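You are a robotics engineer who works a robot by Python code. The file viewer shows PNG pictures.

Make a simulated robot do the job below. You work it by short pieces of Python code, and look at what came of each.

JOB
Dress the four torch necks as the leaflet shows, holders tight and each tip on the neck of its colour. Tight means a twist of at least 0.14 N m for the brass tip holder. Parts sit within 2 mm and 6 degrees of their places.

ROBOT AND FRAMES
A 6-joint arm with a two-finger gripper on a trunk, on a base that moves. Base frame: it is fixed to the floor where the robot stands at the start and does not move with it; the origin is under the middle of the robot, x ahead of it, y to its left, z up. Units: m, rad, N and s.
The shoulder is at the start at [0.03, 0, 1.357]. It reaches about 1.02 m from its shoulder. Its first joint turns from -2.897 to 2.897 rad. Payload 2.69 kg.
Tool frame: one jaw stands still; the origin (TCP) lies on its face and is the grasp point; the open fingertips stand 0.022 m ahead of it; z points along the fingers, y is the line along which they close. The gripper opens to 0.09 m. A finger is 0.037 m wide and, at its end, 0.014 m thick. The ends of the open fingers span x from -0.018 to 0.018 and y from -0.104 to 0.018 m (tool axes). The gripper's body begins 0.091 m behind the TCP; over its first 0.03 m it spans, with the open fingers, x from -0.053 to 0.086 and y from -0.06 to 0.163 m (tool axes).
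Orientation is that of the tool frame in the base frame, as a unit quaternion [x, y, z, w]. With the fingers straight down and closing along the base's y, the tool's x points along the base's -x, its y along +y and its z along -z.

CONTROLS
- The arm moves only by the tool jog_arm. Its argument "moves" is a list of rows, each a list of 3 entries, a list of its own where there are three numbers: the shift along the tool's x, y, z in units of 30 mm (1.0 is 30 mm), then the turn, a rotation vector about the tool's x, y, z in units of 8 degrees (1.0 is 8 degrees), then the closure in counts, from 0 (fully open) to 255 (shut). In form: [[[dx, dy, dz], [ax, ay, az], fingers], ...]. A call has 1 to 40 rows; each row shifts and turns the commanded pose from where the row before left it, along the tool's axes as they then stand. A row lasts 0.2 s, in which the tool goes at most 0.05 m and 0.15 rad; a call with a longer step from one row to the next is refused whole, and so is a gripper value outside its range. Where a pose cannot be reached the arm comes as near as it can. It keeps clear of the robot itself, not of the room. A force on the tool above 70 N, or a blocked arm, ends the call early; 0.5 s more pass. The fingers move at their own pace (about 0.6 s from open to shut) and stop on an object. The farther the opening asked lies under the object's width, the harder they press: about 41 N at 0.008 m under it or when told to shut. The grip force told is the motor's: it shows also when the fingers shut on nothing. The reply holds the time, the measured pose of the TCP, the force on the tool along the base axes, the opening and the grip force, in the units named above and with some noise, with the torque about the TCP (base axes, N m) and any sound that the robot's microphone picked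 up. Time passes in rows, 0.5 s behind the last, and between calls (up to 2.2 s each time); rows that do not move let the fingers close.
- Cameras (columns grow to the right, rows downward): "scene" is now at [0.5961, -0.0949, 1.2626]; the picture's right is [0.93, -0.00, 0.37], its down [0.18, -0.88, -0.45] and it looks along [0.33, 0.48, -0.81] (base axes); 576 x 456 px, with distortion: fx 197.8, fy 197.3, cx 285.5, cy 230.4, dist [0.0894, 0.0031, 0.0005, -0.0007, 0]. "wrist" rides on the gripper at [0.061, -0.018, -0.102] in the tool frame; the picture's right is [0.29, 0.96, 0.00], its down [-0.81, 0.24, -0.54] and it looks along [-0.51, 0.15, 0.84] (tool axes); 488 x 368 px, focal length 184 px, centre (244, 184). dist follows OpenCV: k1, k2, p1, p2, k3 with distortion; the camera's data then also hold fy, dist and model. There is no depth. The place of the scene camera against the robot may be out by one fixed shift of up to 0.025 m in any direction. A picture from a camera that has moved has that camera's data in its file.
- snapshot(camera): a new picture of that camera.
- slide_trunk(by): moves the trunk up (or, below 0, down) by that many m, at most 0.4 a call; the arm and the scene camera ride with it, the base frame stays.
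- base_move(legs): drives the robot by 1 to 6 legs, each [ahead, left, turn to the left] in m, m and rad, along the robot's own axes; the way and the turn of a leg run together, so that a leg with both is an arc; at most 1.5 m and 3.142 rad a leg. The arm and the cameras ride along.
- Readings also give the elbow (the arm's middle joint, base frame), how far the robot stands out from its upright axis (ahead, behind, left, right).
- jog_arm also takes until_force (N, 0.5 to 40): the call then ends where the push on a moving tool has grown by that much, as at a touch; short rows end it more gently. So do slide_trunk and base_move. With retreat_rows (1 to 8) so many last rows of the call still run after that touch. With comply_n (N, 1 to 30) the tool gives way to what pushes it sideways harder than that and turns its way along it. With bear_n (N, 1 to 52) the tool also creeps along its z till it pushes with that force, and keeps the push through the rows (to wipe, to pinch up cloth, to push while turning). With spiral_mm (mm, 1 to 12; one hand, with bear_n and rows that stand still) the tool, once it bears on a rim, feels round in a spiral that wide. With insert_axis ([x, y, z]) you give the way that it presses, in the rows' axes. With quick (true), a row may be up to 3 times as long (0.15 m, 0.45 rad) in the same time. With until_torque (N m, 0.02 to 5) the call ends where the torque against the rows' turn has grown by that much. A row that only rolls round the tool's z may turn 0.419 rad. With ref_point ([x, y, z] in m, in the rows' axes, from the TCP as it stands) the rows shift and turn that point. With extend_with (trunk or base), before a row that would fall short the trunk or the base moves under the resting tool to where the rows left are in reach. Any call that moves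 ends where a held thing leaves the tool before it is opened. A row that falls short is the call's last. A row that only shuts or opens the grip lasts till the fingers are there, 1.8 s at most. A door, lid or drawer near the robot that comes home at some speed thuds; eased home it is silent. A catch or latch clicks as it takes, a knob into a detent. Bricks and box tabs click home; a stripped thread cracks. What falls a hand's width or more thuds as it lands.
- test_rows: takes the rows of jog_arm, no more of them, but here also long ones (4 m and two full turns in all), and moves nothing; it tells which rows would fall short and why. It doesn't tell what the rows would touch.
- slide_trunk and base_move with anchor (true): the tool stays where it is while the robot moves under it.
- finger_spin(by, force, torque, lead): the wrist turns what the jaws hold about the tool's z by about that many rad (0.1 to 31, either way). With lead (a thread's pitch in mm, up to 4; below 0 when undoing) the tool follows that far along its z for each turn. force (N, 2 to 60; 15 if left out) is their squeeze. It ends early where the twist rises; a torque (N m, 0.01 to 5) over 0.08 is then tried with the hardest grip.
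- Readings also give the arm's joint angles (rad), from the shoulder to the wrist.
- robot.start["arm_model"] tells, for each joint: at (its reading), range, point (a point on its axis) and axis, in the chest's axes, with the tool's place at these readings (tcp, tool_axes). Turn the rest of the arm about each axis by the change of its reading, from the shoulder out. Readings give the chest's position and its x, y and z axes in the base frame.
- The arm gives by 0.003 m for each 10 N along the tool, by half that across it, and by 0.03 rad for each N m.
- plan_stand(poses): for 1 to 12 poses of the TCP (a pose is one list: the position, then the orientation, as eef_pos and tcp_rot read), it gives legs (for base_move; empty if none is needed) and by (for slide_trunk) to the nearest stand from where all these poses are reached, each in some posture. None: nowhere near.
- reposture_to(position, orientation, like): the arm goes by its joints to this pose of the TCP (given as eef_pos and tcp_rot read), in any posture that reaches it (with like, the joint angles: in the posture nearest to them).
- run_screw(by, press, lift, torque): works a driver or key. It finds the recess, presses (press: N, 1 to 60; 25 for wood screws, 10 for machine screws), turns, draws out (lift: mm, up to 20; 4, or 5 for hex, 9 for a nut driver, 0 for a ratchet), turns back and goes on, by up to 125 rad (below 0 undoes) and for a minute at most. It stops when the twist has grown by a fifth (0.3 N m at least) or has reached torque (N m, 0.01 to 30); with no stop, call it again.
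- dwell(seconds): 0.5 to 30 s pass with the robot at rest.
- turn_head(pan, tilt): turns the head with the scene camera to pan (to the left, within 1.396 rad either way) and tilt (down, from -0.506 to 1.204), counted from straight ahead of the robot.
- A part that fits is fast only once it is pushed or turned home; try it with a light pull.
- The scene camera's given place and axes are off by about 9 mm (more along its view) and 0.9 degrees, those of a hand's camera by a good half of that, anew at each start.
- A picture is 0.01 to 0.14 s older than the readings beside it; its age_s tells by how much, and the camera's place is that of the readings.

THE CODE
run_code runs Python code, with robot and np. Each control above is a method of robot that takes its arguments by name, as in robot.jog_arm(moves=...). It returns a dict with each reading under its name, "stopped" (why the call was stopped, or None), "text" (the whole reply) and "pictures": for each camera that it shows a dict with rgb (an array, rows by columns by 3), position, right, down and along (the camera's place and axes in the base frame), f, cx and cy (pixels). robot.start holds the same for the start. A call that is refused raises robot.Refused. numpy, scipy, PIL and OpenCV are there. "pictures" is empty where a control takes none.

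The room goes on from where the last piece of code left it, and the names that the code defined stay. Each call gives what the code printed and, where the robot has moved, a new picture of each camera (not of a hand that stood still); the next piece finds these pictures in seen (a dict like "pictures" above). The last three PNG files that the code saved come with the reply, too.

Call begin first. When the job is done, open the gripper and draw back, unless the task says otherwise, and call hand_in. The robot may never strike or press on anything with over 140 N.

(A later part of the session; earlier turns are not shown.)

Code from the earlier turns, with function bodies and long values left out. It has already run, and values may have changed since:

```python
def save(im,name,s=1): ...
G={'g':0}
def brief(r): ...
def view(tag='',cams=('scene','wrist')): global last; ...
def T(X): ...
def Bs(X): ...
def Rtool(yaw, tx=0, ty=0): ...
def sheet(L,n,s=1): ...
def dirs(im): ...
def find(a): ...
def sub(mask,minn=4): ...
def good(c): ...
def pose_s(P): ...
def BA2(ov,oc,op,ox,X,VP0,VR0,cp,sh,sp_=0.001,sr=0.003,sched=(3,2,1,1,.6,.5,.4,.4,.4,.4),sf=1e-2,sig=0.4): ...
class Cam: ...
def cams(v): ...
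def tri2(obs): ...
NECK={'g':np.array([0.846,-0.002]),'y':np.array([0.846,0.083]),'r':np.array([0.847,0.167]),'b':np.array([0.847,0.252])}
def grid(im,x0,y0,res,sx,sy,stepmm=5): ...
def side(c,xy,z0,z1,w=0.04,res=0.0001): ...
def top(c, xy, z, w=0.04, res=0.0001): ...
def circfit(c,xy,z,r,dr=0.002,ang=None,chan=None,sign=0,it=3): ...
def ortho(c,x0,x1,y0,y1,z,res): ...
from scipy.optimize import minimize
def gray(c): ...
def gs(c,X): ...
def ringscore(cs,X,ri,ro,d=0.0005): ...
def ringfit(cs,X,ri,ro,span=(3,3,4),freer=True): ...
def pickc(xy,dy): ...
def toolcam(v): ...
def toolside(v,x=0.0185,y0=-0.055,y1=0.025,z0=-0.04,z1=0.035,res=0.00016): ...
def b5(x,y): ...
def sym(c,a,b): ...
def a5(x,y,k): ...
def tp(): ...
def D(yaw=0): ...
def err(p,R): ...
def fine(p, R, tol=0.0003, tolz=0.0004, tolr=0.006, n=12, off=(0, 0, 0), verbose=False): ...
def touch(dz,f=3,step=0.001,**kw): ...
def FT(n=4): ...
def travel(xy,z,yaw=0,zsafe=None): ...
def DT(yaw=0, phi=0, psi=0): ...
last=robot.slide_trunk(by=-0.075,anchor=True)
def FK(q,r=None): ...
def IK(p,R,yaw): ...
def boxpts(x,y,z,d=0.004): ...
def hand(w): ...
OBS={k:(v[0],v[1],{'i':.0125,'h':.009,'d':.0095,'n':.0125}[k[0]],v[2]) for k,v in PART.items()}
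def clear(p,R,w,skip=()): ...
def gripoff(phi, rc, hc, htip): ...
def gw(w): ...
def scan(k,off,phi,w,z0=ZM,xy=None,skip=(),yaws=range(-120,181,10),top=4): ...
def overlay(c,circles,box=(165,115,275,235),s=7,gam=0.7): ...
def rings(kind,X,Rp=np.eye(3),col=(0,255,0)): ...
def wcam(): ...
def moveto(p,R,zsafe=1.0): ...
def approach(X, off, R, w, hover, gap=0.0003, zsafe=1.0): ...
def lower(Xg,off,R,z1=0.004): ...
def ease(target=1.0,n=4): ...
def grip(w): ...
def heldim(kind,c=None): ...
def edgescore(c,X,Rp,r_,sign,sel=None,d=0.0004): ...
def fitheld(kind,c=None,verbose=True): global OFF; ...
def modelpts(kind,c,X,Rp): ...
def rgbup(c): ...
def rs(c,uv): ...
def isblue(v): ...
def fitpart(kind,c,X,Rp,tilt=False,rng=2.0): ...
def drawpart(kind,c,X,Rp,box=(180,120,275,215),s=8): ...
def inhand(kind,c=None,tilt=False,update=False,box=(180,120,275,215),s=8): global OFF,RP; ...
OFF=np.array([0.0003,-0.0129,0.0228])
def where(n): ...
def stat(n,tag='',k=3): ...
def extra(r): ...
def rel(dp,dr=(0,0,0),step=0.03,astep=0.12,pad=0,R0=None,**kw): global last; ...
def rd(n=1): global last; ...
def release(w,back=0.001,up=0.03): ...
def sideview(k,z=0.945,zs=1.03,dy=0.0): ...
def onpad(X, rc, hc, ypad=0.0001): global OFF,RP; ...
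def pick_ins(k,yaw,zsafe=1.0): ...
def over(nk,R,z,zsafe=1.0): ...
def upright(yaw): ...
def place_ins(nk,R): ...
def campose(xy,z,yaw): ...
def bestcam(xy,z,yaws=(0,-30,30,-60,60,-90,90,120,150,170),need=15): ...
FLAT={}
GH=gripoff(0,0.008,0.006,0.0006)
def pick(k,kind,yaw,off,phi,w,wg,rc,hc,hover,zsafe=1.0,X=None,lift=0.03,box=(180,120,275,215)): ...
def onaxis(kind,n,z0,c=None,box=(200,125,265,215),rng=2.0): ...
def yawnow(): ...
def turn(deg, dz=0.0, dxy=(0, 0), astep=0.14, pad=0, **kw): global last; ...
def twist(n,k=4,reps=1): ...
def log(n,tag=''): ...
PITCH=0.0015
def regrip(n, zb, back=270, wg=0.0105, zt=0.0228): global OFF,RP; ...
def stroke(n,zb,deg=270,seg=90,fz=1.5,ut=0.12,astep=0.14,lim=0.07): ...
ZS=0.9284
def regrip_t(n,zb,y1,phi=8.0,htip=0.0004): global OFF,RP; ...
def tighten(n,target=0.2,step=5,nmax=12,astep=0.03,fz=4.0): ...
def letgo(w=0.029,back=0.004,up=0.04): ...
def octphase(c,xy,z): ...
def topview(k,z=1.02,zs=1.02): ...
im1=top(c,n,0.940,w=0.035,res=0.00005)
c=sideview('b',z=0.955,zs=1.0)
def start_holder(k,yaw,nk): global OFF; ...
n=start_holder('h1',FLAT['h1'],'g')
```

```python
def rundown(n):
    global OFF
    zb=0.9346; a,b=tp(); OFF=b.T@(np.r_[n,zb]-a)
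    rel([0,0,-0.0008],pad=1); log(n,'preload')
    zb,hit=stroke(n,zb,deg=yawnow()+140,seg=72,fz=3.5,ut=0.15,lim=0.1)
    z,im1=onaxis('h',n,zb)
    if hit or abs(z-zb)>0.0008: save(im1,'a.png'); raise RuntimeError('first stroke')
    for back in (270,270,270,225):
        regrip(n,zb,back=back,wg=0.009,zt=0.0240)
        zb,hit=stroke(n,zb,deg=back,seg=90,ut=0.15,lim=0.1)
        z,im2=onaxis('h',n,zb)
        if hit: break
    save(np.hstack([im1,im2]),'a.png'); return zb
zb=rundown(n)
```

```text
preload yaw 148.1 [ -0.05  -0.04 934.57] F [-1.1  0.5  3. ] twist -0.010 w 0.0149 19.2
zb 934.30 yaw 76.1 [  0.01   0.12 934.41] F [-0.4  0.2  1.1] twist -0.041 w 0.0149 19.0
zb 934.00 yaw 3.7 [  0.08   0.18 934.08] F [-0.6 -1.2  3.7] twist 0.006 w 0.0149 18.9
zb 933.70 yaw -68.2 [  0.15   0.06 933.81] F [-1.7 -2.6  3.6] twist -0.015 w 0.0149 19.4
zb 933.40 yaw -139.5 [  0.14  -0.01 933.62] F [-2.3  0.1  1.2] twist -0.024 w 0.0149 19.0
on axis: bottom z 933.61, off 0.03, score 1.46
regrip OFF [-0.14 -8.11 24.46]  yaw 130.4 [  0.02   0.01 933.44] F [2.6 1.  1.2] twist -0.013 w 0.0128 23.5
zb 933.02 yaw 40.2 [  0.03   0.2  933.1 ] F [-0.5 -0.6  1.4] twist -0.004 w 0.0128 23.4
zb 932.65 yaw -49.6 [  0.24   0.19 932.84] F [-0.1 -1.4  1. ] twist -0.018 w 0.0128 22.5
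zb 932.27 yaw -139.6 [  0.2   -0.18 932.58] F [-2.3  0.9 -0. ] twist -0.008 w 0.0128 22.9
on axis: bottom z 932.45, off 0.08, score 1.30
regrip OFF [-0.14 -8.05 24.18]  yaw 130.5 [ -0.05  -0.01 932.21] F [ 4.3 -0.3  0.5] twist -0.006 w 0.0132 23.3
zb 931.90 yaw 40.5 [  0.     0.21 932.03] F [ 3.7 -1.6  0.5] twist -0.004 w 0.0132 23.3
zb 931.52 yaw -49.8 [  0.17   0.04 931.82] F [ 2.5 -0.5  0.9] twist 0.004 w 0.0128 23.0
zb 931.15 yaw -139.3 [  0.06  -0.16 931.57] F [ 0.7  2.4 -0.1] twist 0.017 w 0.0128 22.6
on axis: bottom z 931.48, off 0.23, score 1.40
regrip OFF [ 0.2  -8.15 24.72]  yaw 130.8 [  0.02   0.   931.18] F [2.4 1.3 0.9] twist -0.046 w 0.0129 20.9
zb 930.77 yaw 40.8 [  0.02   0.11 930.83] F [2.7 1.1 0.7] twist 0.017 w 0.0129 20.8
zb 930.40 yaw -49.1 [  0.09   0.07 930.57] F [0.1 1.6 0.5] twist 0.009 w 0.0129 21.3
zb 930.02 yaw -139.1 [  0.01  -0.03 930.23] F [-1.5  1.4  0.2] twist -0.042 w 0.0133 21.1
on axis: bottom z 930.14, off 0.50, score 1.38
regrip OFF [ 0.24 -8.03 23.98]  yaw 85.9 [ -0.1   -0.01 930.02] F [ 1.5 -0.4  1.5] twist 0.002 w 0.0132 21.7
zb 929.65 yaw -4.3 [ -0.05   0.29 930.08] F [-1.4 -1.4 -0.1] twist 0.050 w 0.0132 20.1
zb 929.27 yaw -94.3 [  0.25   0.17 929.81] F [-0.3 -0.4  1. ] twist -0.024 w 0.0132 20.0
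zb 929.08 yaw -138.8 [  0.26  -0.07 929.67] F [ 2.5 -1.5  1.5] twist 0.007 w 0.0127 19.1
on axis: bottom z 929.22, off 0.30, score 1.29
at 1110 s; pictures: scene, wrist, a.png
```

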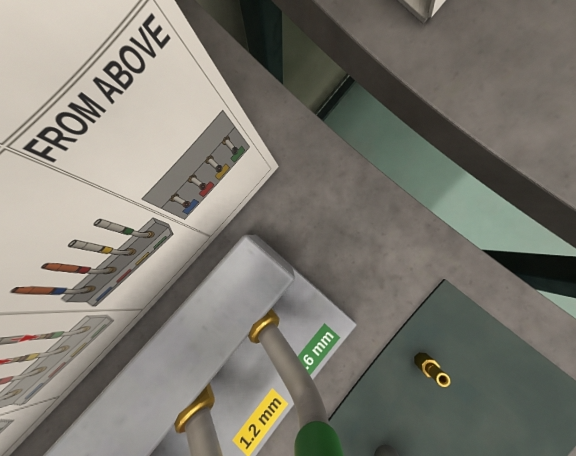

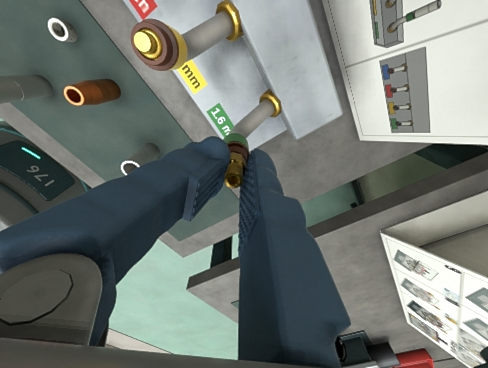

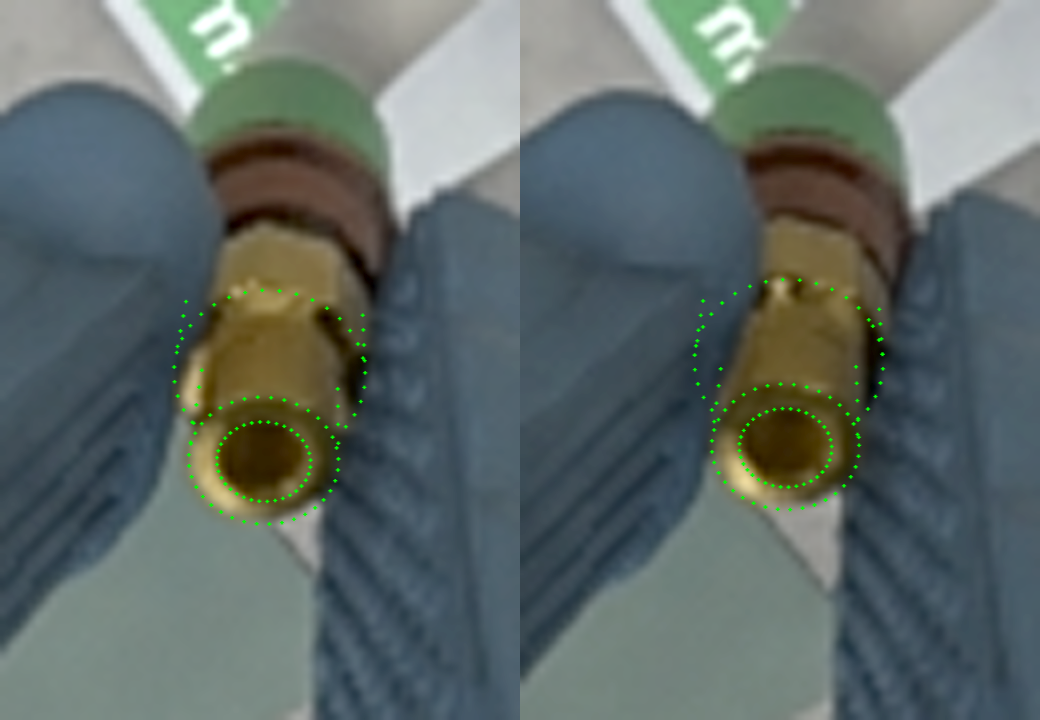

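```python
def creep(n,target=0.24,maxdeg=200,step=3.0,fz=3.5):
    out=[];F=FT(3)[0];y0=yawnow();tot=0
    while tot<maxdeg:
        r=turn(step,astep=np.radians(step)/2+1e-6,dz=-PITCH*step/360+(F[2]-fz)*0.00002,dxy=F[:2]*0.00002); tot+=step
        F=T(r['contact_force']); a=T(r['eef_pos']); tz=(T(r['torque'])+np.cross(a-np.r_[n,a[2]],F))[2]
        out.append((tot,tz,r['gripper_width'],r['time_s'],*F))
        if r['stopped'] or (len(out)>3 and np.mean([o[1] for o in out[-3:]])>target): break
    print(' '.join('%d:%.2f'%(o[0],o[1]) for o in out)); print('w',[o[2] for o in out[::4]],'dt',np.diff([o[3] for o in out]).mean(),'max side F',np.abs(np.array(out)[:,4:6]).max())
    print('yaw from %.1f to %.1f'%(y0,yawnow())); log(n); return out
regrip_t(n,zb,86)
F,_=FT(); rel([0,0,(F[2]-4)*0.0003],pad=2)
CG=creep(n)
save(onaxis('h',n,ZS)[1],'a.png')
```

```text
(array([ 0.0583, -0.204 , -0.4395]), array([ 0.8949, -5.7513,  1.7231]), 5)
regrip OFF [ 0.04 -9.48 21.67] want [ 0.   -9.56 21.46]  yaw 85.9 [  0.02   0.01 929.11] F [1.9 1.3 0.4] twist 0.031 w 0.015 41.4
3:0.02 6:0.02 9:0.01 12:0.02 15:0.01 18:0.01 21:0.01 24:-0.01 27:0.03 30:0.02 33:0.03 36:0.03 39:0.00 42:-0.02 45:0.01 48:0.01 51:0.00 54:0.03 57:0.01 60:0.01 63:0.01 66:0.03 69:0.01 72:0.04 75:0.07 78:0.02 81:0.00 84:0.05 87:0.07 90:0.03 93:0.05 96:0.05 99:0.07 102:0.06 105:0.09 108:0.09 111:0.13 114:0.12 117:0.14 120:0.16 123:0.15 126:0.17 129:0.18 132:0.23 135:0.21 138:0.22 141:0.26 144:0.24
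w [0.015, 0.015, 0.015, 0.015, 0.015, 0.015, 0.015, 0.015, 0.015, 0.015, 0.015, 0.015] dt 0.6829787234042534 max side F 3.567531312345899
yaw from 85.9 to -57.0
 yaw -57.3 [  0.14  -0.12 928.98] F [-0.7 -1.9  2.9] twist 0.072 w 0.015 40.4
on axis: bottom z 928.57, off 0.01, score 1.57
at 1162 s; pictures: scene, wrist, a.png
```

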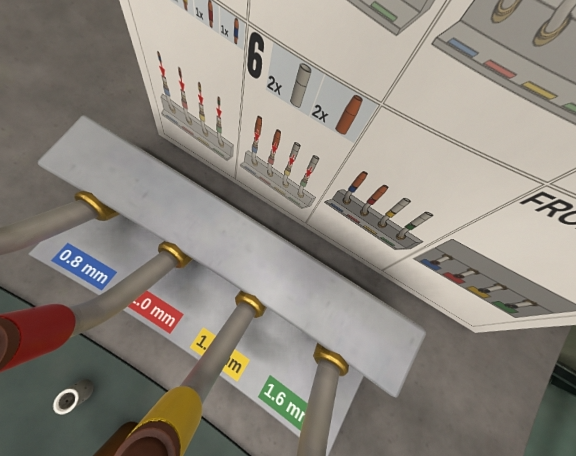

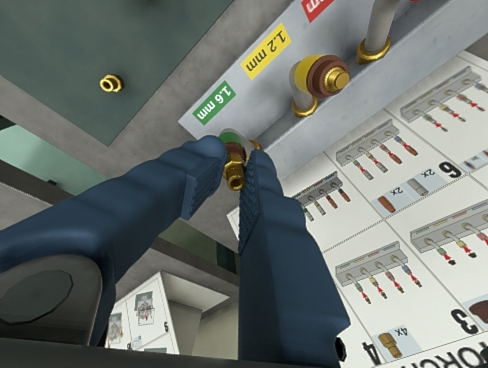

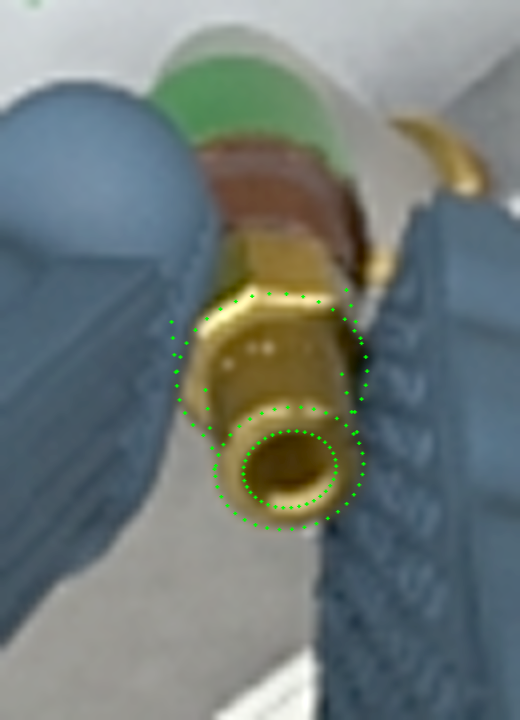

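```python
letgo(); OBS['Ng']=(n[0],n[1],.0125,.955)
c=topview('g'); print('green phase',octphase(c,n,0.940),'jaws ended at',-57.3%45)
scan('h2',GH,0,0.022,yaws=[round(FLAT['h2']+45*j,1) for j in range(-3,3)],top=2)
n=start_holder('h2',FLAT['h2'],'y'); print(last['joint angles'])
```

```text
released None t=1167.6 p=[0.8439, 0.1436, 0.9922] q=[0.405, 0.911, 0.064, 0.033] F=[0.8, 0.7, 0.5] T=[0.03, 0.01, -0.01] w=0.0286 gf=0.0 stop=None
green phase [845.5868  -4.4736  36.6553] jaws ended at 32.7
h2 ([(41, 'Ng'), (44, 'ng1')], np.float64(38.3), array([ 0.37,  0.57,  1.79,  0.  ,  0.79, -1.04]))
h2 ([(35, 'plate'), (44, 'Ng')], np.float64(128.3), array([ 0.39,  0.57,  1.78,  0.  ,  0.79, -2.63]))
hover (array([0.0378, 0.3045, 0.309 ]), array([-1.292 ,  1.1836,  0.8258]), 5)
seen offset (array([-0.3888, -0.3425]), np.float64(1.6714582443237305))
near (array([ 0.0105, -0.2393, -0.4013]), array([-1.1415,  1.1277,  1.0713]), 4)
final (array([-0.2307,  0.1013, -0.1865]), array([-1.2691,  1.0948,  1.1082]), 1) [-0.1003 -0.1151  0.05  ]
grip t=1189.5 p=[0.731, 0.0542, 0.807] q=[-0.404, 0.915, -0.002, 0.002] F=[-0.26, 0.33, 0.01] T=[0.01, 0.04, 0.03] w=0.0148 gf=19.7 stop=None
slid -0.08 OFF [-0.5867 -7.8691 23.2575]
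in hand [ 0.594  -8.0306 23.2536] change [ 1.1807 -0.1615 -0.0039] axis [-0.0185  0.0065 -0.9998] score 1.55
t=1191.0 p=[0.7317, 0.0552, 0.8364] q=[-0.404, 0.915, -0.002, 0.002] F=[0.0, -0.1, -0.7] T=[-0.01, -0.01, -0.04] w=0.0148 gf=20.2 stop=None
in hand [ 0.2786 -8.6132 23.245 ] change [ 0.8653 -0.7441 -0.0126] axis [-0.0011  0.0394 -0.9992] score 1.48
in hand [-0.7534 -7.3014 23.2517] change [-0.1667  0.7986 -0.0058] axis [ 0.0016 -0.0203 -0.9998] score 2.01
(array([ 0.3068, -0.4058,  0.3451]), array([-2.0059,  2.2018, -1.0167]), 12)
touch [ -0.14   0.02 933.93] F [-1.2 -0.5  1. ] T [-0.05  0.03  0.01] w 0.0144 18.7 
on axis: bottom z 934.77, off 0.12, score 1.90
[0.093, 0.562, 0.0, 1.333, 0.002, 1.244, -2.677]
at 1207 s; pictures: scene, wrist, a.png
```

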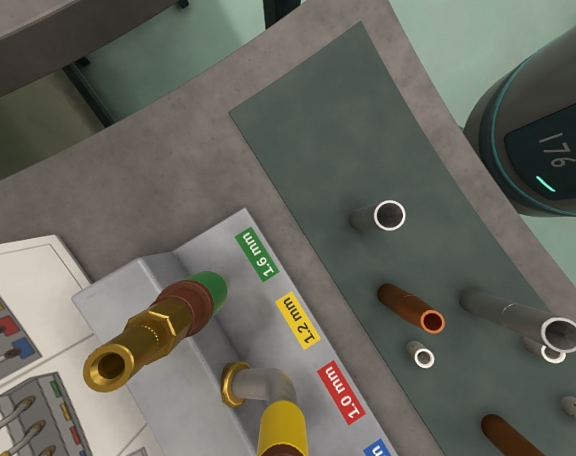

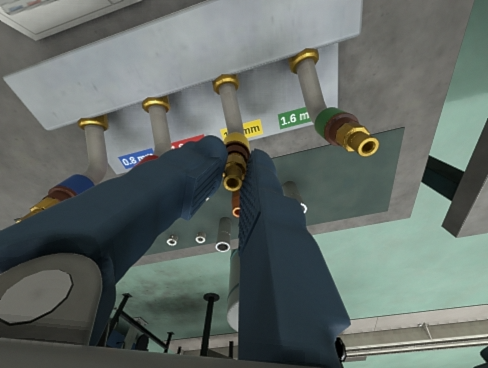

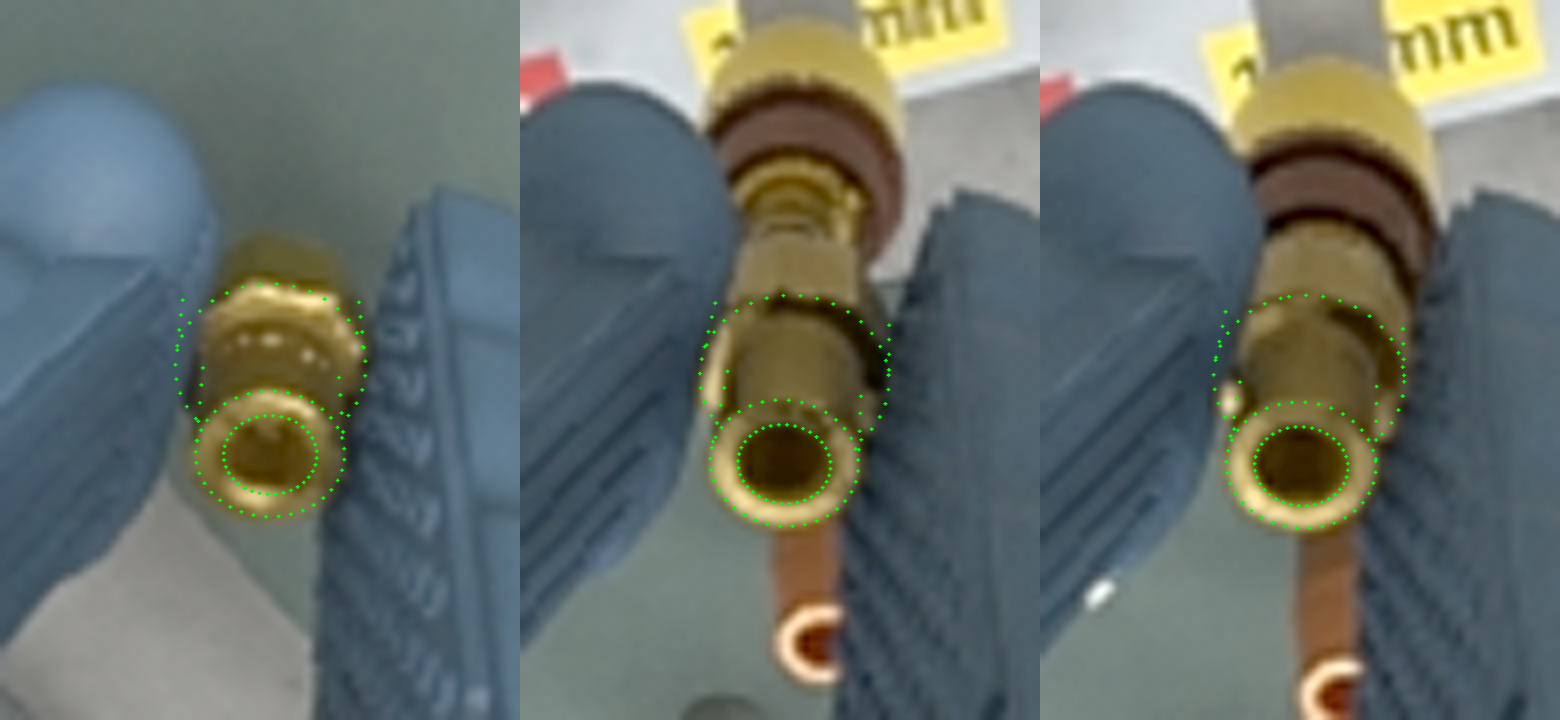

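```python
def finish(n,zb):
    regrip_t(n,zb,yawnow()+225)
    F,_=FT(); rel([0,0,(F[2]-4)*0.0003],pad=2)
    out=creep(n); ye=yawnow()
    save(onaxis('h',n,ZS)[1],'b.png'); return out,ye
zb=rundown(n)
CY,ye=finish(n,zb)
```

```text
preload yaw 148.2 [ -0.02   0.03 934.54] F [-2.4  2.2  0.8] twist 0.014 w 0.0146 18.4
zb 934.30 yaw 75.7 [ -0.11   0.02 934.22] F [-0.8  0.2  2.8] twist 0.010 w 0.0143 19.0
zb 934.00 yaw 3.8 [ -0.12   0.05 934.04] F [-2.4 -1.5  5.7] twist 0.031 w 0.0143 18.9
zb 933.70 yaw -68.4 [ -0.08   0.09 933.84] F [-3.4 -0.2  4.5] twist 0.030 w 0.0143 18.2
zb 933.40 yaw -139.8 [ -0.05   0.12 933.55] F [-4.6  0.8  3.8] twist -0.043 w 0.0143 17.9
on axis: bottom z 933.56, off 0.04, score 1.48
regrip OFF [ 0.07 -8.16 24.04]  yaw 130.3 [ -0.     0.04 933.35] F [-1.4 -1.4  1.2] twist 0.051 w 0.0132 23.9
zb 933.03 yaw 40.2 [ -0.15  -0.02 933.32] F [ 1.4 -0.7  0.9] twist 0.015 w 0.0132 24.0
zb 932.65 yaw -50.3 [  0.01   0.15 933.24] F [ 0.2 -2.5  0.1] twist 0.034 w 0.0125 23.8
zb 932.28 yaw -139.2 [  0.02   0.01 932.96] F [-2.5 -1.4  0.1] twist -0.012 w 0.0125 24.0
on axis: bottom z 932.51, off 0.29, score 1.38
regrip OFF [-0.09 -8.22 24.44]  yaw 130.6 [ -0.06   0.   932.31] F [-1.  -1.5  1. ] twist 0.023 w 0.0132 21.6
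zb 931.90 yaw 40.3 [ -0.11   0.1  931.97] F [-1.1 -2.4  0.8] twist 0.029 w 0.0127 21.4
zb 931.53 yaw -49.7 [  0.07   0.   931.76] F [-0.  -2.6  0.1] twist -0.004 w 0.0127 20.6
zb 931.15 yaw -138.9 [ -0.08  -0.13 931.4 ] F [-3.3 -2.3  0.3] twist -0.010 w 0.0127 20.1
on axis: bottom z 931.10, off 0.07, score 1.30
regrip OFF [-0.13 -8.25 24.08]  yaw 130.8 [  0.01  -0.01 931.16] F [2.7 1.3 0.2] twist 0.007 w 0.013 21.5
zb 930.78 yaw 40.4 [ -0.19  -0.15 931.05] F [ 1.6 -0.3  3.4] twist 0.042 w 0.013 21.7
zb 930.40 yaw -49.3 [ -0.26   0.21 930.8 ] F [-2.4 -1.5  0.8] twist 0.015 w 0.013 21.3
zb 930.03 yaw -139.2 [  0.12   0.15 930.43] F [-1.  -0.3  0.8] twist 0.033 w 0.0129 20.5
on axis: bottom z 930.03, off 0.37, score 1.31
regrip OFF [ 0.01 -8.23 24.08]  yaw 85.9 [  0.02   0.05 930.04] F [0.4 0.2 0.4] twist 0.038 w 0.0133 21.2
zb 929.65 yaw -4.4 [ -0.15   0.06 929.93] F [-2.2  0.2  2.9] twist 0.028 w 0.0128 20.7
zb 929.28 yaw -94.3 [ -0.02   0.02 929.55] F [-0.8  1.5  0.8] twist 0.041 w 0.0128 20.6
zb 929.09 yaw -139.2 [ -0.08  -0.02 929.45] F [-3.7  0.8  3.2] twist 0.013 w 0.0128 20.3
on axis: bottom z 929.03, off 0.00, score 1.27
(array([ 0.1322,  0.1748, -0.4054]), array([-4.161 , -3.0134,  4.4494]), 5)
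regrip OFF [-0.22 -9.52 21.77] want [ 0.   -9.56 21.46]  yaw 85.5 [ -0.06   0.02 929.05] F [-3.8  0.8  1.3] twist -0.014 w 0.015 41.1
3:0.03 6:0.02 9:-0.01 12:0.00 15:0.02 18:-0.01 21:0.01 24:-0.00 27:0.02 30:-0.01 33:-0.03 36:0.05 39:-0.02 42:0.04 45:-0.02 48:-0.01 51:0.01 54:0.03 57:0.01 60:0.04 63:0.02 66:0.02 69:0.00 72:0.03 75:0.06 78:-0.01 81:0.05 84:0.02 87:0.04 90:0.06 93:0.07 96:0.09 99:0.08 102:0.11 105:0.11 108:0.14 111:0.10 114:0.15 117:0.12 120:0.17 123:0.19 126:0.16 129:0.21 132:0.18 135:0.23 138:0.26 141:0.26
w [0.015, 0.015, 0.015, 0.015, 0.015, 0.015, 0.015, 0.015, 0.015, 0.015, 0.015, 0.015] dt 0.6521739130434783 max side F 4.981638786849921
yaw from 85.5 to -54.8
 yaw -55.2 [ -0.1   -0.16 929.31] F [-4.   0.2  3.2] twist 0.056 w 0.015 40.7
on axis: bottom z 927.60, off 0.24, score 1.46
at 1383 s; pictures: scene, wrist, a.png, b.png
```

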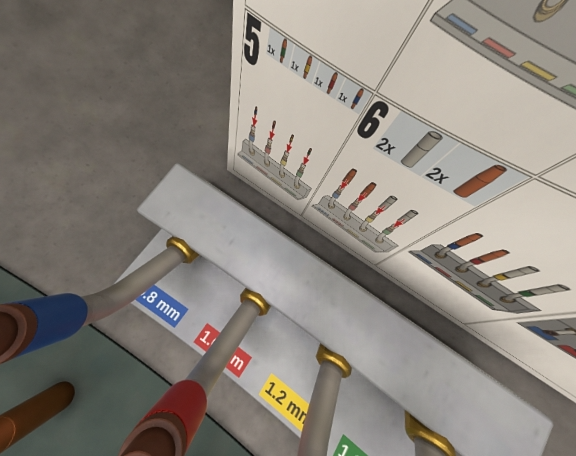

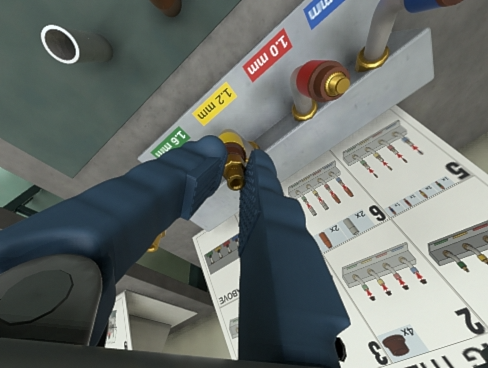

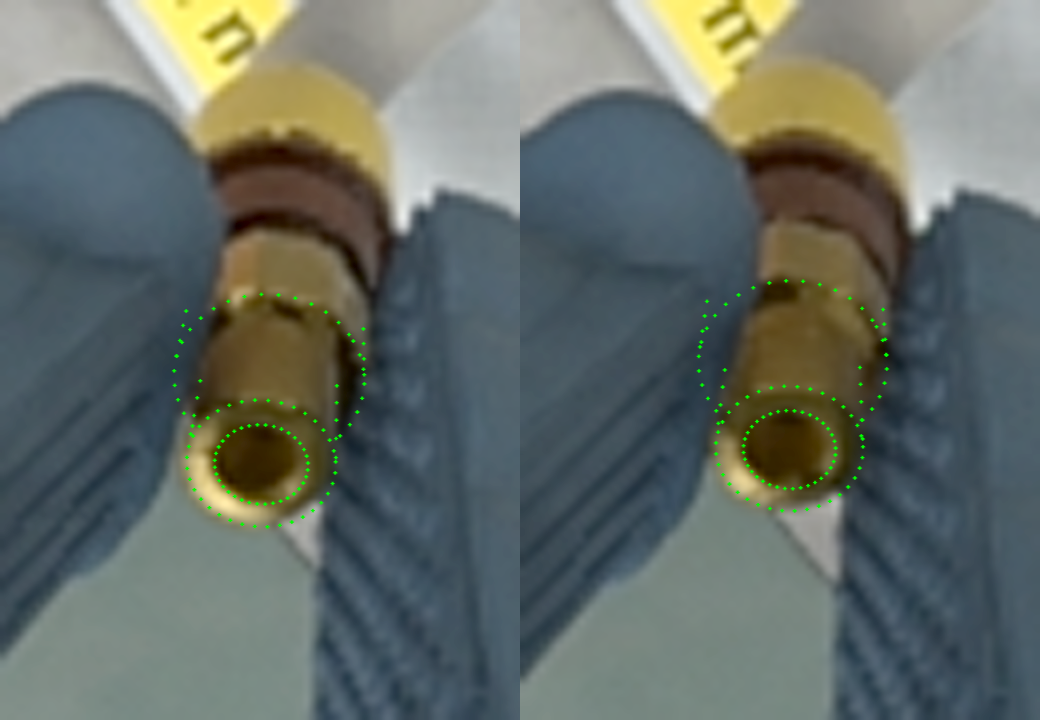

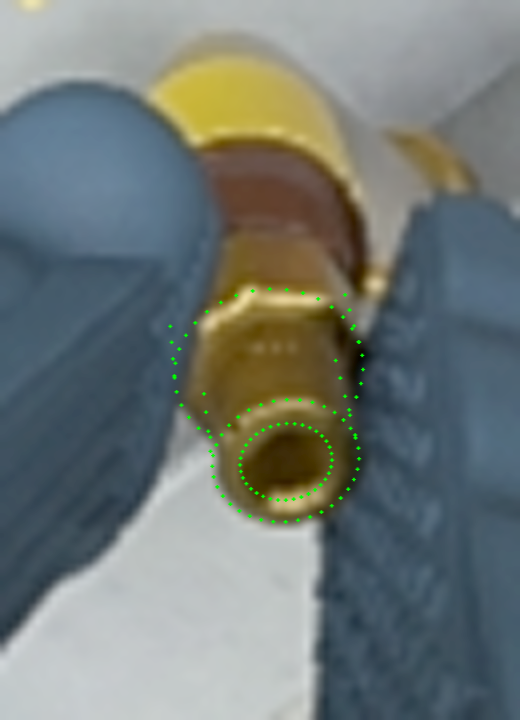

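```python
letgo(); OBS['Ny']=(n[0],n[1],.0125,.955)
c=topview('y'); print('yellow phase',octphase(c,n,0.940),'jaws ended at',ye%45)
scan('h4',GH,0,0.022,yaws=[round(FLAT['h4']+45*j,1) for j in range(-3,3)],top=2)
n=start_holder('h4',FLAT['h4']-1,'r'); print(last['joint angles'])
```

```text
released None t=1389.7 p=[0.8301, 0.2264, 0.993] q=[0.389, 0.919, 0.065, 0.028] F=[-0.4, 0.6, -0.3] T=[0.02, 0.0, -0.02] w=0.0288 gf=0.1 stop=None
yellow phase [846.0255  80.7222  38.033 ] jaws ended at 34.82543256242088
h4 ([(11, 'rack'), (16, 'd4')], np.float64(25.8), array([-0.48,  0.62,  1.68,  0.  ,  0.84,  0.03]))
h4 ([(9, 'rack'), (18, 'd4')], np.float64(-19.2), array([-0.48,  0.63,  1.66,  0.  ,  0.85,  0.81]))
hover (array([-0.3673, -0.2085,  0.3761]), array([ 0.0556, -2.111 ,  4.1195]), 9)
seen offset (array([-0.1301, -0.2248]), np.float64(1.383335828781128))
near (array([ 0.0809,  0.0429, -0.4064]), array([-0.0849, -2.1441,  3.4813]), 2)
final (array([ 0.3837, -0.0826, -0.1289]), array([ 0.1047, -2.1188,  3.7029]), 6) [ 0.1019 -0.0575  0.16  ]
grip t=1416.0 p=[0.6543, 0.5131, 0.8065] q=[-0.297, 0.955, 0.001, 0.001] F=[-0.07, -0.68, 1.68] T=[0.02, 0.02, -0.01] w=0.0142 gf=20.9 stop=None
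slid 0.41 OFF [-0.0464 -7.8974 23.2785]
in hand [ 0.4715 -8.2002 23.2713] change [ 0.5179 -0.3028 -0.0071] axis [-0.0257  0.0135 -0.9996] score 1.30
t=1417.6 p=[0.6555, 0.5128, 0.8366] q=[-0.297, 0.955, 0.001, 0.001] F=[-0.2, 0.8, -0.4] T=[0.01, 0.02, 0.01] w=0.0142 gf=21.1 stop=None
in hand [-1.3265 -8.1646 23.2812] change [-1.2801 -0.2672  0.0027] axis [ 0.0038  0.0146 -0.9999] score 1.31
in hand [-0.262  -7.8226 23.2738] change [-0.2155  0.2774 -0.0046] axis [-0.0298  0.0002 -0.9996] score 1.81
(array([-0.1717, -0.1705,  0.5191]), array([-2.4265,  0.4127, -1.8849]), 9)
touch [ -0.17   0.17 935.12] F [ 0.6 -1.   1.7] T [-0.05  0.03  0.02] w 0.0133 16.9 
on axis: bottom z 934.93, off 0.10, score 1.80
[-0.045, 0.557, 0.0, 1.337, 0.003, 1.246, -2.541]
at 1433 s; pictures: scene, wrist, a.png
```

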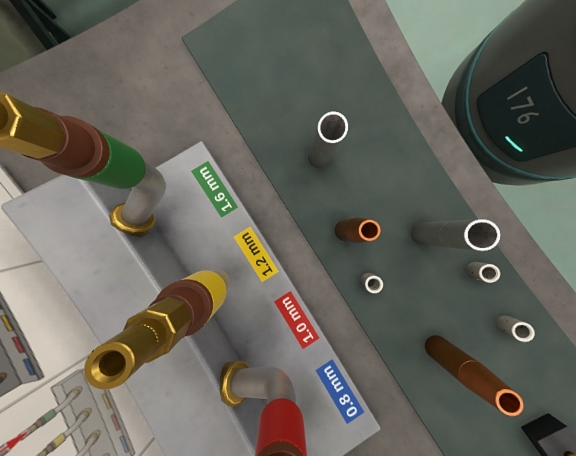

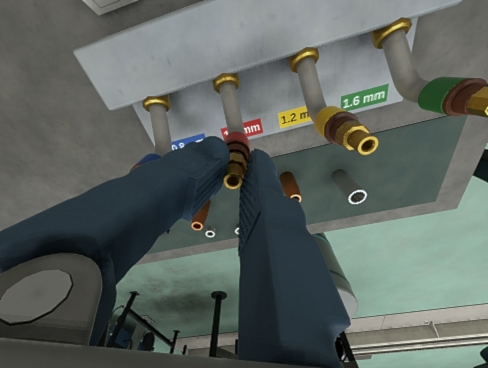

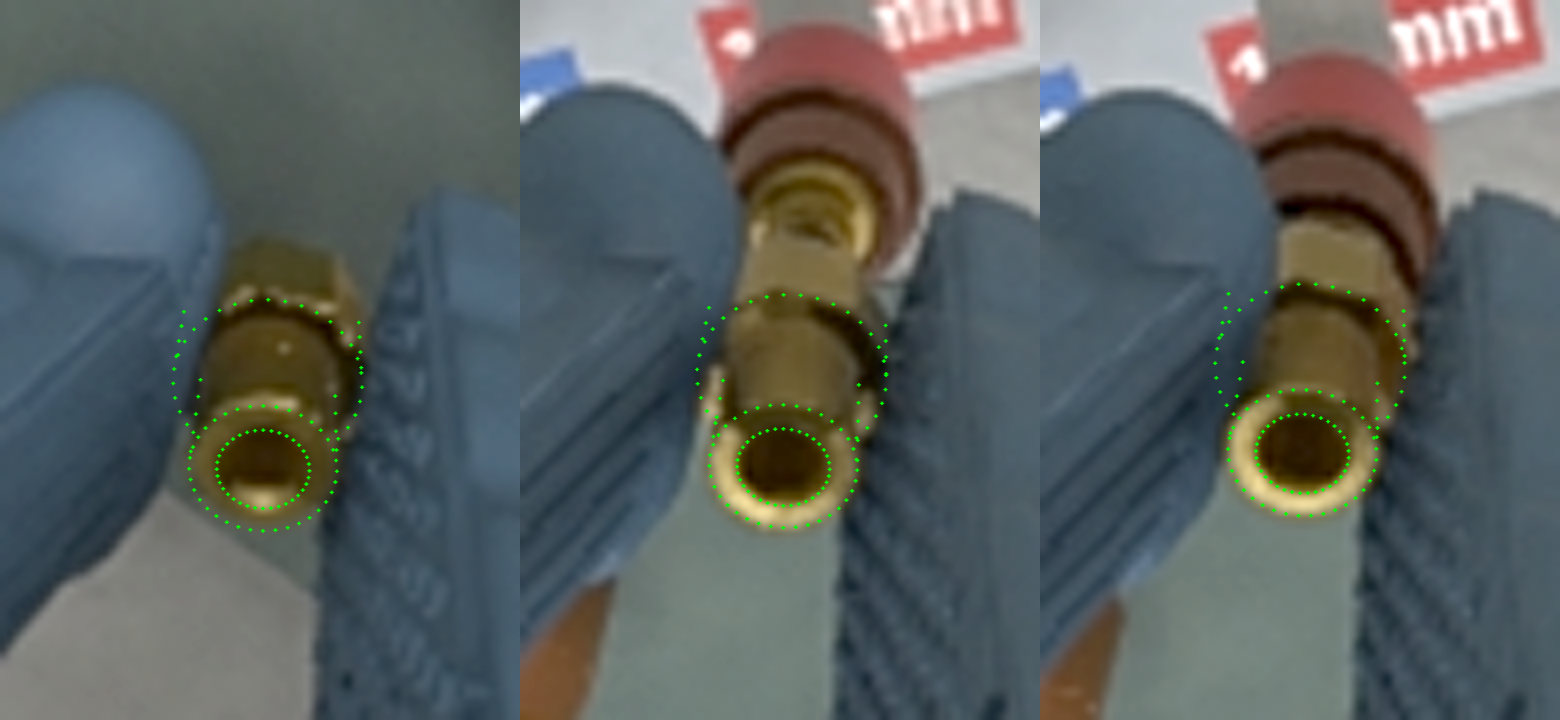

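```python
zb=rundown(n)
CR,ye=finish(n,zb)
```

```text
preload yaw 148.1 [  0.05   0.03 934.62] F [-1.1 -1.6  2.5] twist -0.010 w 0.0133 16.3
zb 934.30 yaw 76.4 [ -0.02   0.05 934.48] F [-0.5 -0.7  4.8] twist -0.004 w 0.0133 15.6
zb 934.00 yaw 4.2 [ -0.04   0.23 934.3 ] F [-1.  -0.4  3.5] twist 0.038 w 0.0133 16.0
zb 933.70 yaw -67.8 [  0.24   0.21 934.12] F [-1.8  0.2  3.2] twist 0.017 w 0.0133 15.8
zb 933.40 yaw -139.7 [  0.29   0.02 933.72] F [-0.4 -1.1  5. ] twist 0.032 w 0.0133 15.9
on axis: bottom z 933.08, off 0.02, score 2.11
regrip OFF [-0.46 -8.13 23.96]  yaw 130.4 [ -0.04   0.04 933.39] F [2.2 1.2 0.8] twist 0.014 w 0.0134 19.3
zb 933.02 yaw 40.0 [ -0.03   0.18 933.38] F [ 2.6 -0.4  1.3] twist -0.064 w 0.0134 19.2
zb 932.65 yaw -50.1 [  0.12   0.12 933.04] F [ 3.6 -1.7  0.6] twist 0.001 w 0.0127 18.7
zb 932.28 yaw -139.3 [  0.15  -0.01 932.81] F [2.4 0.4 0.6] twist 0.005 w 0.0127 19.5
on axis: bottom z 932.11, off 0.06, score 2.08
regrip OFF [ 0.29 -8.08 24.09]  yaw 130.7 [  0.02   0.   932.31] F [2.2 1.1 0.1] twist 0.004 w 0.0135 21.7
zb 931.90 yaw 40.3 [  0.02   0.13 932.1 ] F [ 1.1 -1.6  3.8] twist 0.000 w 0.0135 21.3
zb 931.53 yaw -49.2 [  0.17   0.18 931.8 ] F [-0.7 -0.1  1. ] twist 0.003 w 0.013 21.1
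zb 931.15 yaw -139.5 [  0.13  -0.13 931.49] F [ 0.5 -0.6  0.8] twist -0.030 w 0.013 20.8
on axis: bottom z 931.00, off 0.05, score 2.08
regrip OFF [-0.05 -8.07 22.86]  yaw 130.6 [  0.     0.04 931.08] F [2.6 0.5 0.1] twist -0.010 w 0.0139 25.5
zb 930.78 yaw 40.7 [  0.02   0.05 931.94] F [ 1.1 -1.5  3.9] twist 0.011 w 0.013 21.3
zb 930.40 yaw -49.8 [  0.13   0.16 931.7 ] F [-3.8 -0.8  3.6] twist -0.005 w 0.013 21.3
zb 930.03 yaw -139.4 [  0.17   0.07 931.39] F [ 0.8 -0.5  3. ] twist -0.028 w 0.013 21.4
on axis: bottom z 929.74, off 0.02, score 2.11
regrip OFF [ 0.32 -8.08 23.96]  yaw 85.6 [  0.    -0.03 930.13] F [ 2.1 -0.5  1. ] twist 0.012 w 0.0134 19.7
zb 929.65 yaw -4.0 [ -0.06   0.22 930.  ] F [ 2.4 -1.   0.6] twist -0.001 w 0.0134 19.4
zb 929.27 yaw -94.5 [  0.26   0.21 929.77] F [-0.7  1.5  0.1] twist -0.009 w 0.0134 19.2
zb 929.09 yaw -139.2 [  0.28   0.03 929.65] F [ 3.6  1.  -2.3] twist 0.007 w 0.0129 18.9
on axis: bottom z 928.96, off 0.01, score 2.05
(array([ 0.1754, -0.1175, -0.0256]), array([-0.6355,  2.9542,  1.5657]), 3)
regrip OFF [ 0.18 -9.39 21.25] want [ 0.   -9.56 21.46]  yaw 85.7 [  0.01   0.   929.11] F [ 2.8 -1.   0.2] twist -0.026 w 0.0153 40.3
3:0.01 6:0.05 9:0.02 12:0.04 15:0.01 18:-0.00 21:0.02 24:0.05 27:0.02 30:-0.00 33:0.02 36:0.02 39:0.00 42:-0.00 45:0.03 48:0.03 51:0.06 54:0.01 57:0.01 60:0.05 63:0.02 66:0.05 69:0.01 72:0.02 75:-0.01 78:0.03 81:0.02 84:0.03 87:0.05 90:0.05 93:0.08 96:0.10 99:0.09 102:0.10 105:0.08 108:0.10 111:0.10 114:0.15 117:0.12 120:0.06 123:0.16 126:0.19 129:0.23 132:0.23 135:0.20 138:0.24 141:0.21 144:0.22 147:0.21 150:0.31
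w [0.0149, 0.0149, 0.0149, 0.0149, 0.0149, 0.0149, 0.0149, 0.0149, 0.0149, 0.0149, 0.0149, 0.0149, 0.0153] dt 0.6836734693877551 max side F 2.646813889395744
yaw from 85.7 to -64.0
 yaw -64.4 [ -0.02   0.02 929.01] F [-0.4  0.1  3. ] twist 0.102 w 0.0153 40.4
on axis: bottom z 928.85, off 0.35, score 1.45
at 1613 s; pictures: scene, wrist, a.png, b.png
```

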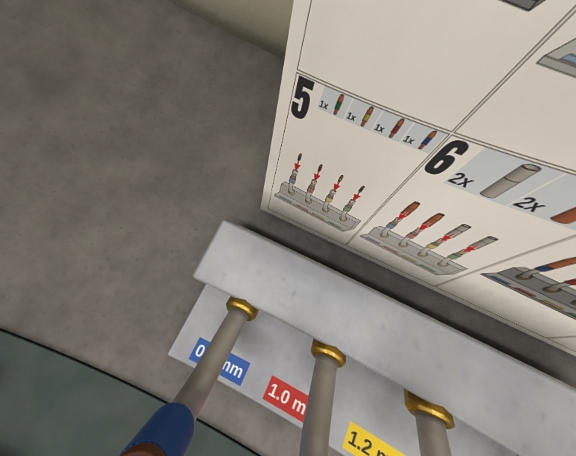

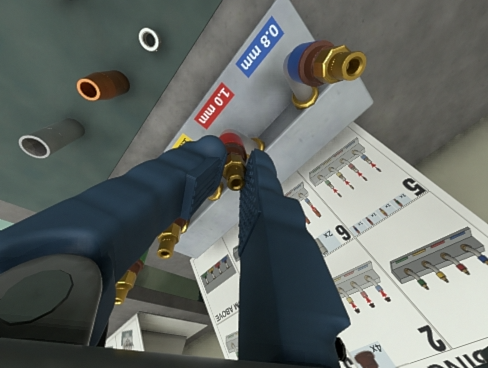

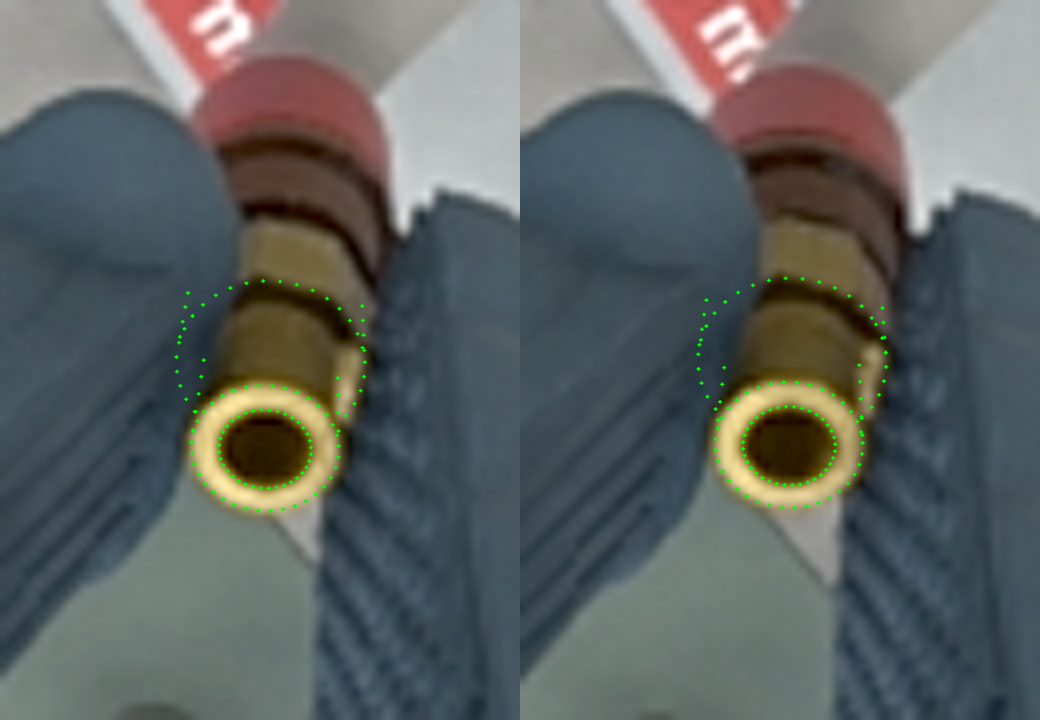

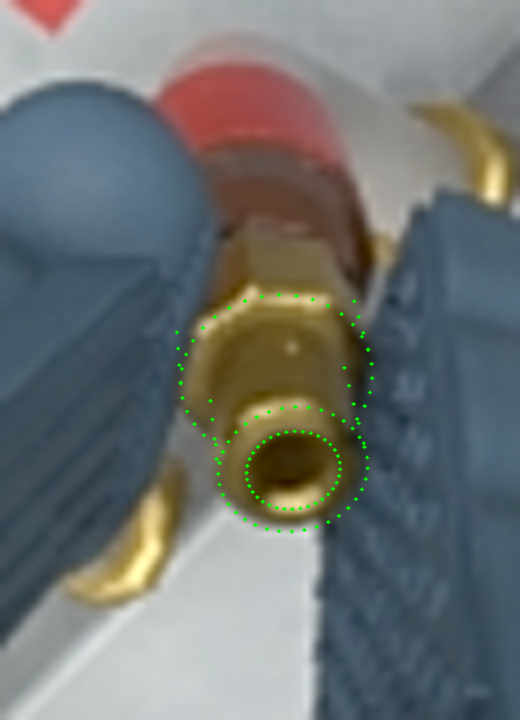

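```python
letgo(); OBS['Nr']=(n[0],n[1],.0125,.955)
c=topview('r'); print('red phase',octphase(c,n,0.940),'jaws ended at',ye%45)
save(np.hstack([side(sideview(k,z=0.955,zs=1.02),NECK[k],0.900,0.965) for k in 'bryg']),'a.png')
GD=gripoff(0,0.0095,0.007,0.0005); print(GD)
for k in ('d1','d2','d3','d4'): scan(k,GD,0,0.025,top=3)
```

```text
released None t=1619.1 p=[0.8156, 0.3083, 0.9921] q=[0.461, 0.885, 0.059, 0.029] F=[-0.4, 0.5, 0.3] T=[0.02, -0.01, -0.07] w=0.0293 gf=0.1 stop=None
red phase [846.5973 165.589   29.7247] jaws ended at 25.618924321497488
[ 0.     -0.0095  0.0229]
d1 ([(26, 'Ny'), (26, 'ng2')], 90, array([-0.09,  0.49,  1.92,  0.  ,  0.73, -1.48]))
d1 ([(21, 'Nb'), (21, 'ng2')], 70, array([-0.09,  0.49,  1.91,  0.  ,  0.73, -1.13]))
d1 ([(18, 'Nb'), (23, 'ng2')], 80, array([-0.09,  0.49,  1.92,  0.  ,  0.73, -1.31]))
d2 ([(22, 'd3'), (24, 'ng2')], -50, array([-0.23,  0.36,  2.16,  0.  ,  0.63,  1.1 ]))
d2 ([(24, 'nc2'), (27, 'd3')], 110, array([-0.22,  0.32,  2.21,  0.  ,  0.61, -1.7 ]))
d2 ([(21, 'nc2'), (24, 'ng2')], 90, array([-0.23,  0.32,  2.21,  0.  ,  0.61, -1.35]))
d3 ([(22, 'd2'), (25, 'nc2')], 140, array([-0.34,  0.37,  2.13,  0.  ,  0.64, -2.1 ]))
d3 ([(23, 'd2'), (30, 'nc2')], 150, array([-0.34,  0.37,  2.13,  0.  ,  0.64, -2.28]))
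d3 ([(26, 'd2'), (34, 'nc2')], 160, array([-0.33,  0.37,  2.13,  0.  ,  0.64, -2.46]))
d4 ([(19, 'rack'), (28, 'ty')], 0, array([-0.56,  0.68,  1.56,  0.  ,  0.9 ,  0.56]))
d4 ([(15, 'rack'), (30, 'tg')], 10, array([-0.57,  0.68,  1.57,  0.  ,  0.89,  0.39]))
d4 ([(15, 'rack'), (29, 'tb')], 170, array([-0.54,  0.66,  1.61,  0.  ,  0.87, -2.43]))
at 1634 s; pictures: scene, wrist, a.png
```

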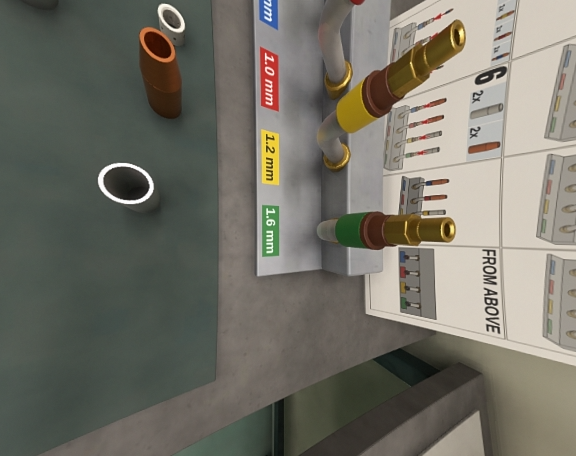

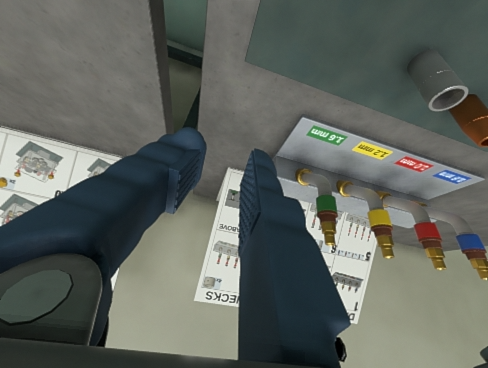

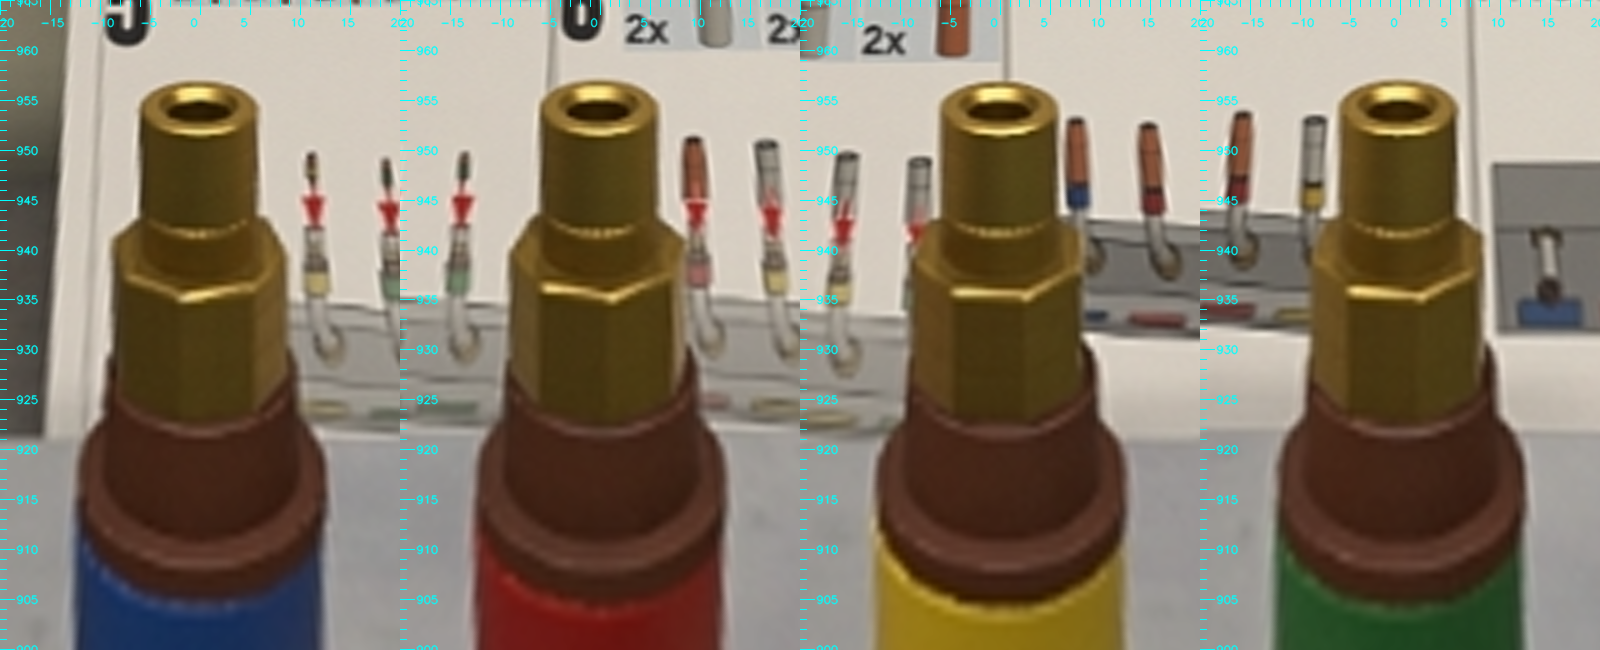

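```python
ZS_=1.03
L=pick('d4','d',0,GD,0,0.025,0.0158,0.0095,0.007,0.018,zsafe=ZS_,box=(200,130,265,200))
Rn=upright(0); over('b',Rn,0.967,zsafe=ZS_); L.append(inhand('d',tilt=True,box=(200,130,265,200))); print(brief(last))
save(sheet(L,4,0.8),'a.png')
```

```text
hover (array([-0.1681, -0.0945, -0.4803]), array([ 0.4302, -4.4614, -0.0895]), 2)
seen offset (array([ 0.2778, -0.0479]), np.float64(2.062511920928955))
near (array([ 0.2088, -0.0348, -0.136 ]), array([1.6888, 2.788 , 0.1229]), 2)
final (array([0.0126, 0.0861, 0.1866]), array([1.5066, 3.0531, 0.1232]), 3) [-0.0247  0.0345  0.22  ]
grip t=1652.0 p=[0.6483, 0.5684, 0.8058] q=[-0.082, 0.997, -0.001, 0.0] F=[0.28, -0.2, 1.05] T=[0.02, -0.02, -0.04] w=0.0175 gf=6.8 stop=None
slid 0.91 OFF [-0.2554 -9.3819 22.9477]
in hand [-0.6176 -9.3137 22.9452] change [-0.3623  0.0682 -0.0024] axis [ 0.0172 -0.0212 -0.9996] score 1.44
t=1653.9 p=[0.6479, 0.5686, 0.8355] q=[-0.082, 0.997, -0.001, 0.0] F=[0.5, 0.3, -1.4] T=[-0.01, 0.0, 0.02] w=0.0175 gf=7.1 stop=None
in hand [-0.7797 -9.1357 22.9382] change [-0.5244  0.2462 -0.0095] axis [ 0.0458  0.0059 -0.9989] score 1.32
in hand [-0.8894 -9.0899 22.9336] change [-0.634  0.292 -0.014] axis [ 0.0569 -0.003  -0.9984] score 1.31
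t=1659.4 p=[0.7954, 0.3943, 0.9896] q=[-0.082, 0.997, -0.001, 0.001] F=[0.3, 0.6, 0.1] T=[0.0, -0.01, 0.04] w=0.0175 gf=6.9 stop=None
at 1659 s; pictures: scene, wrist, a.png
```

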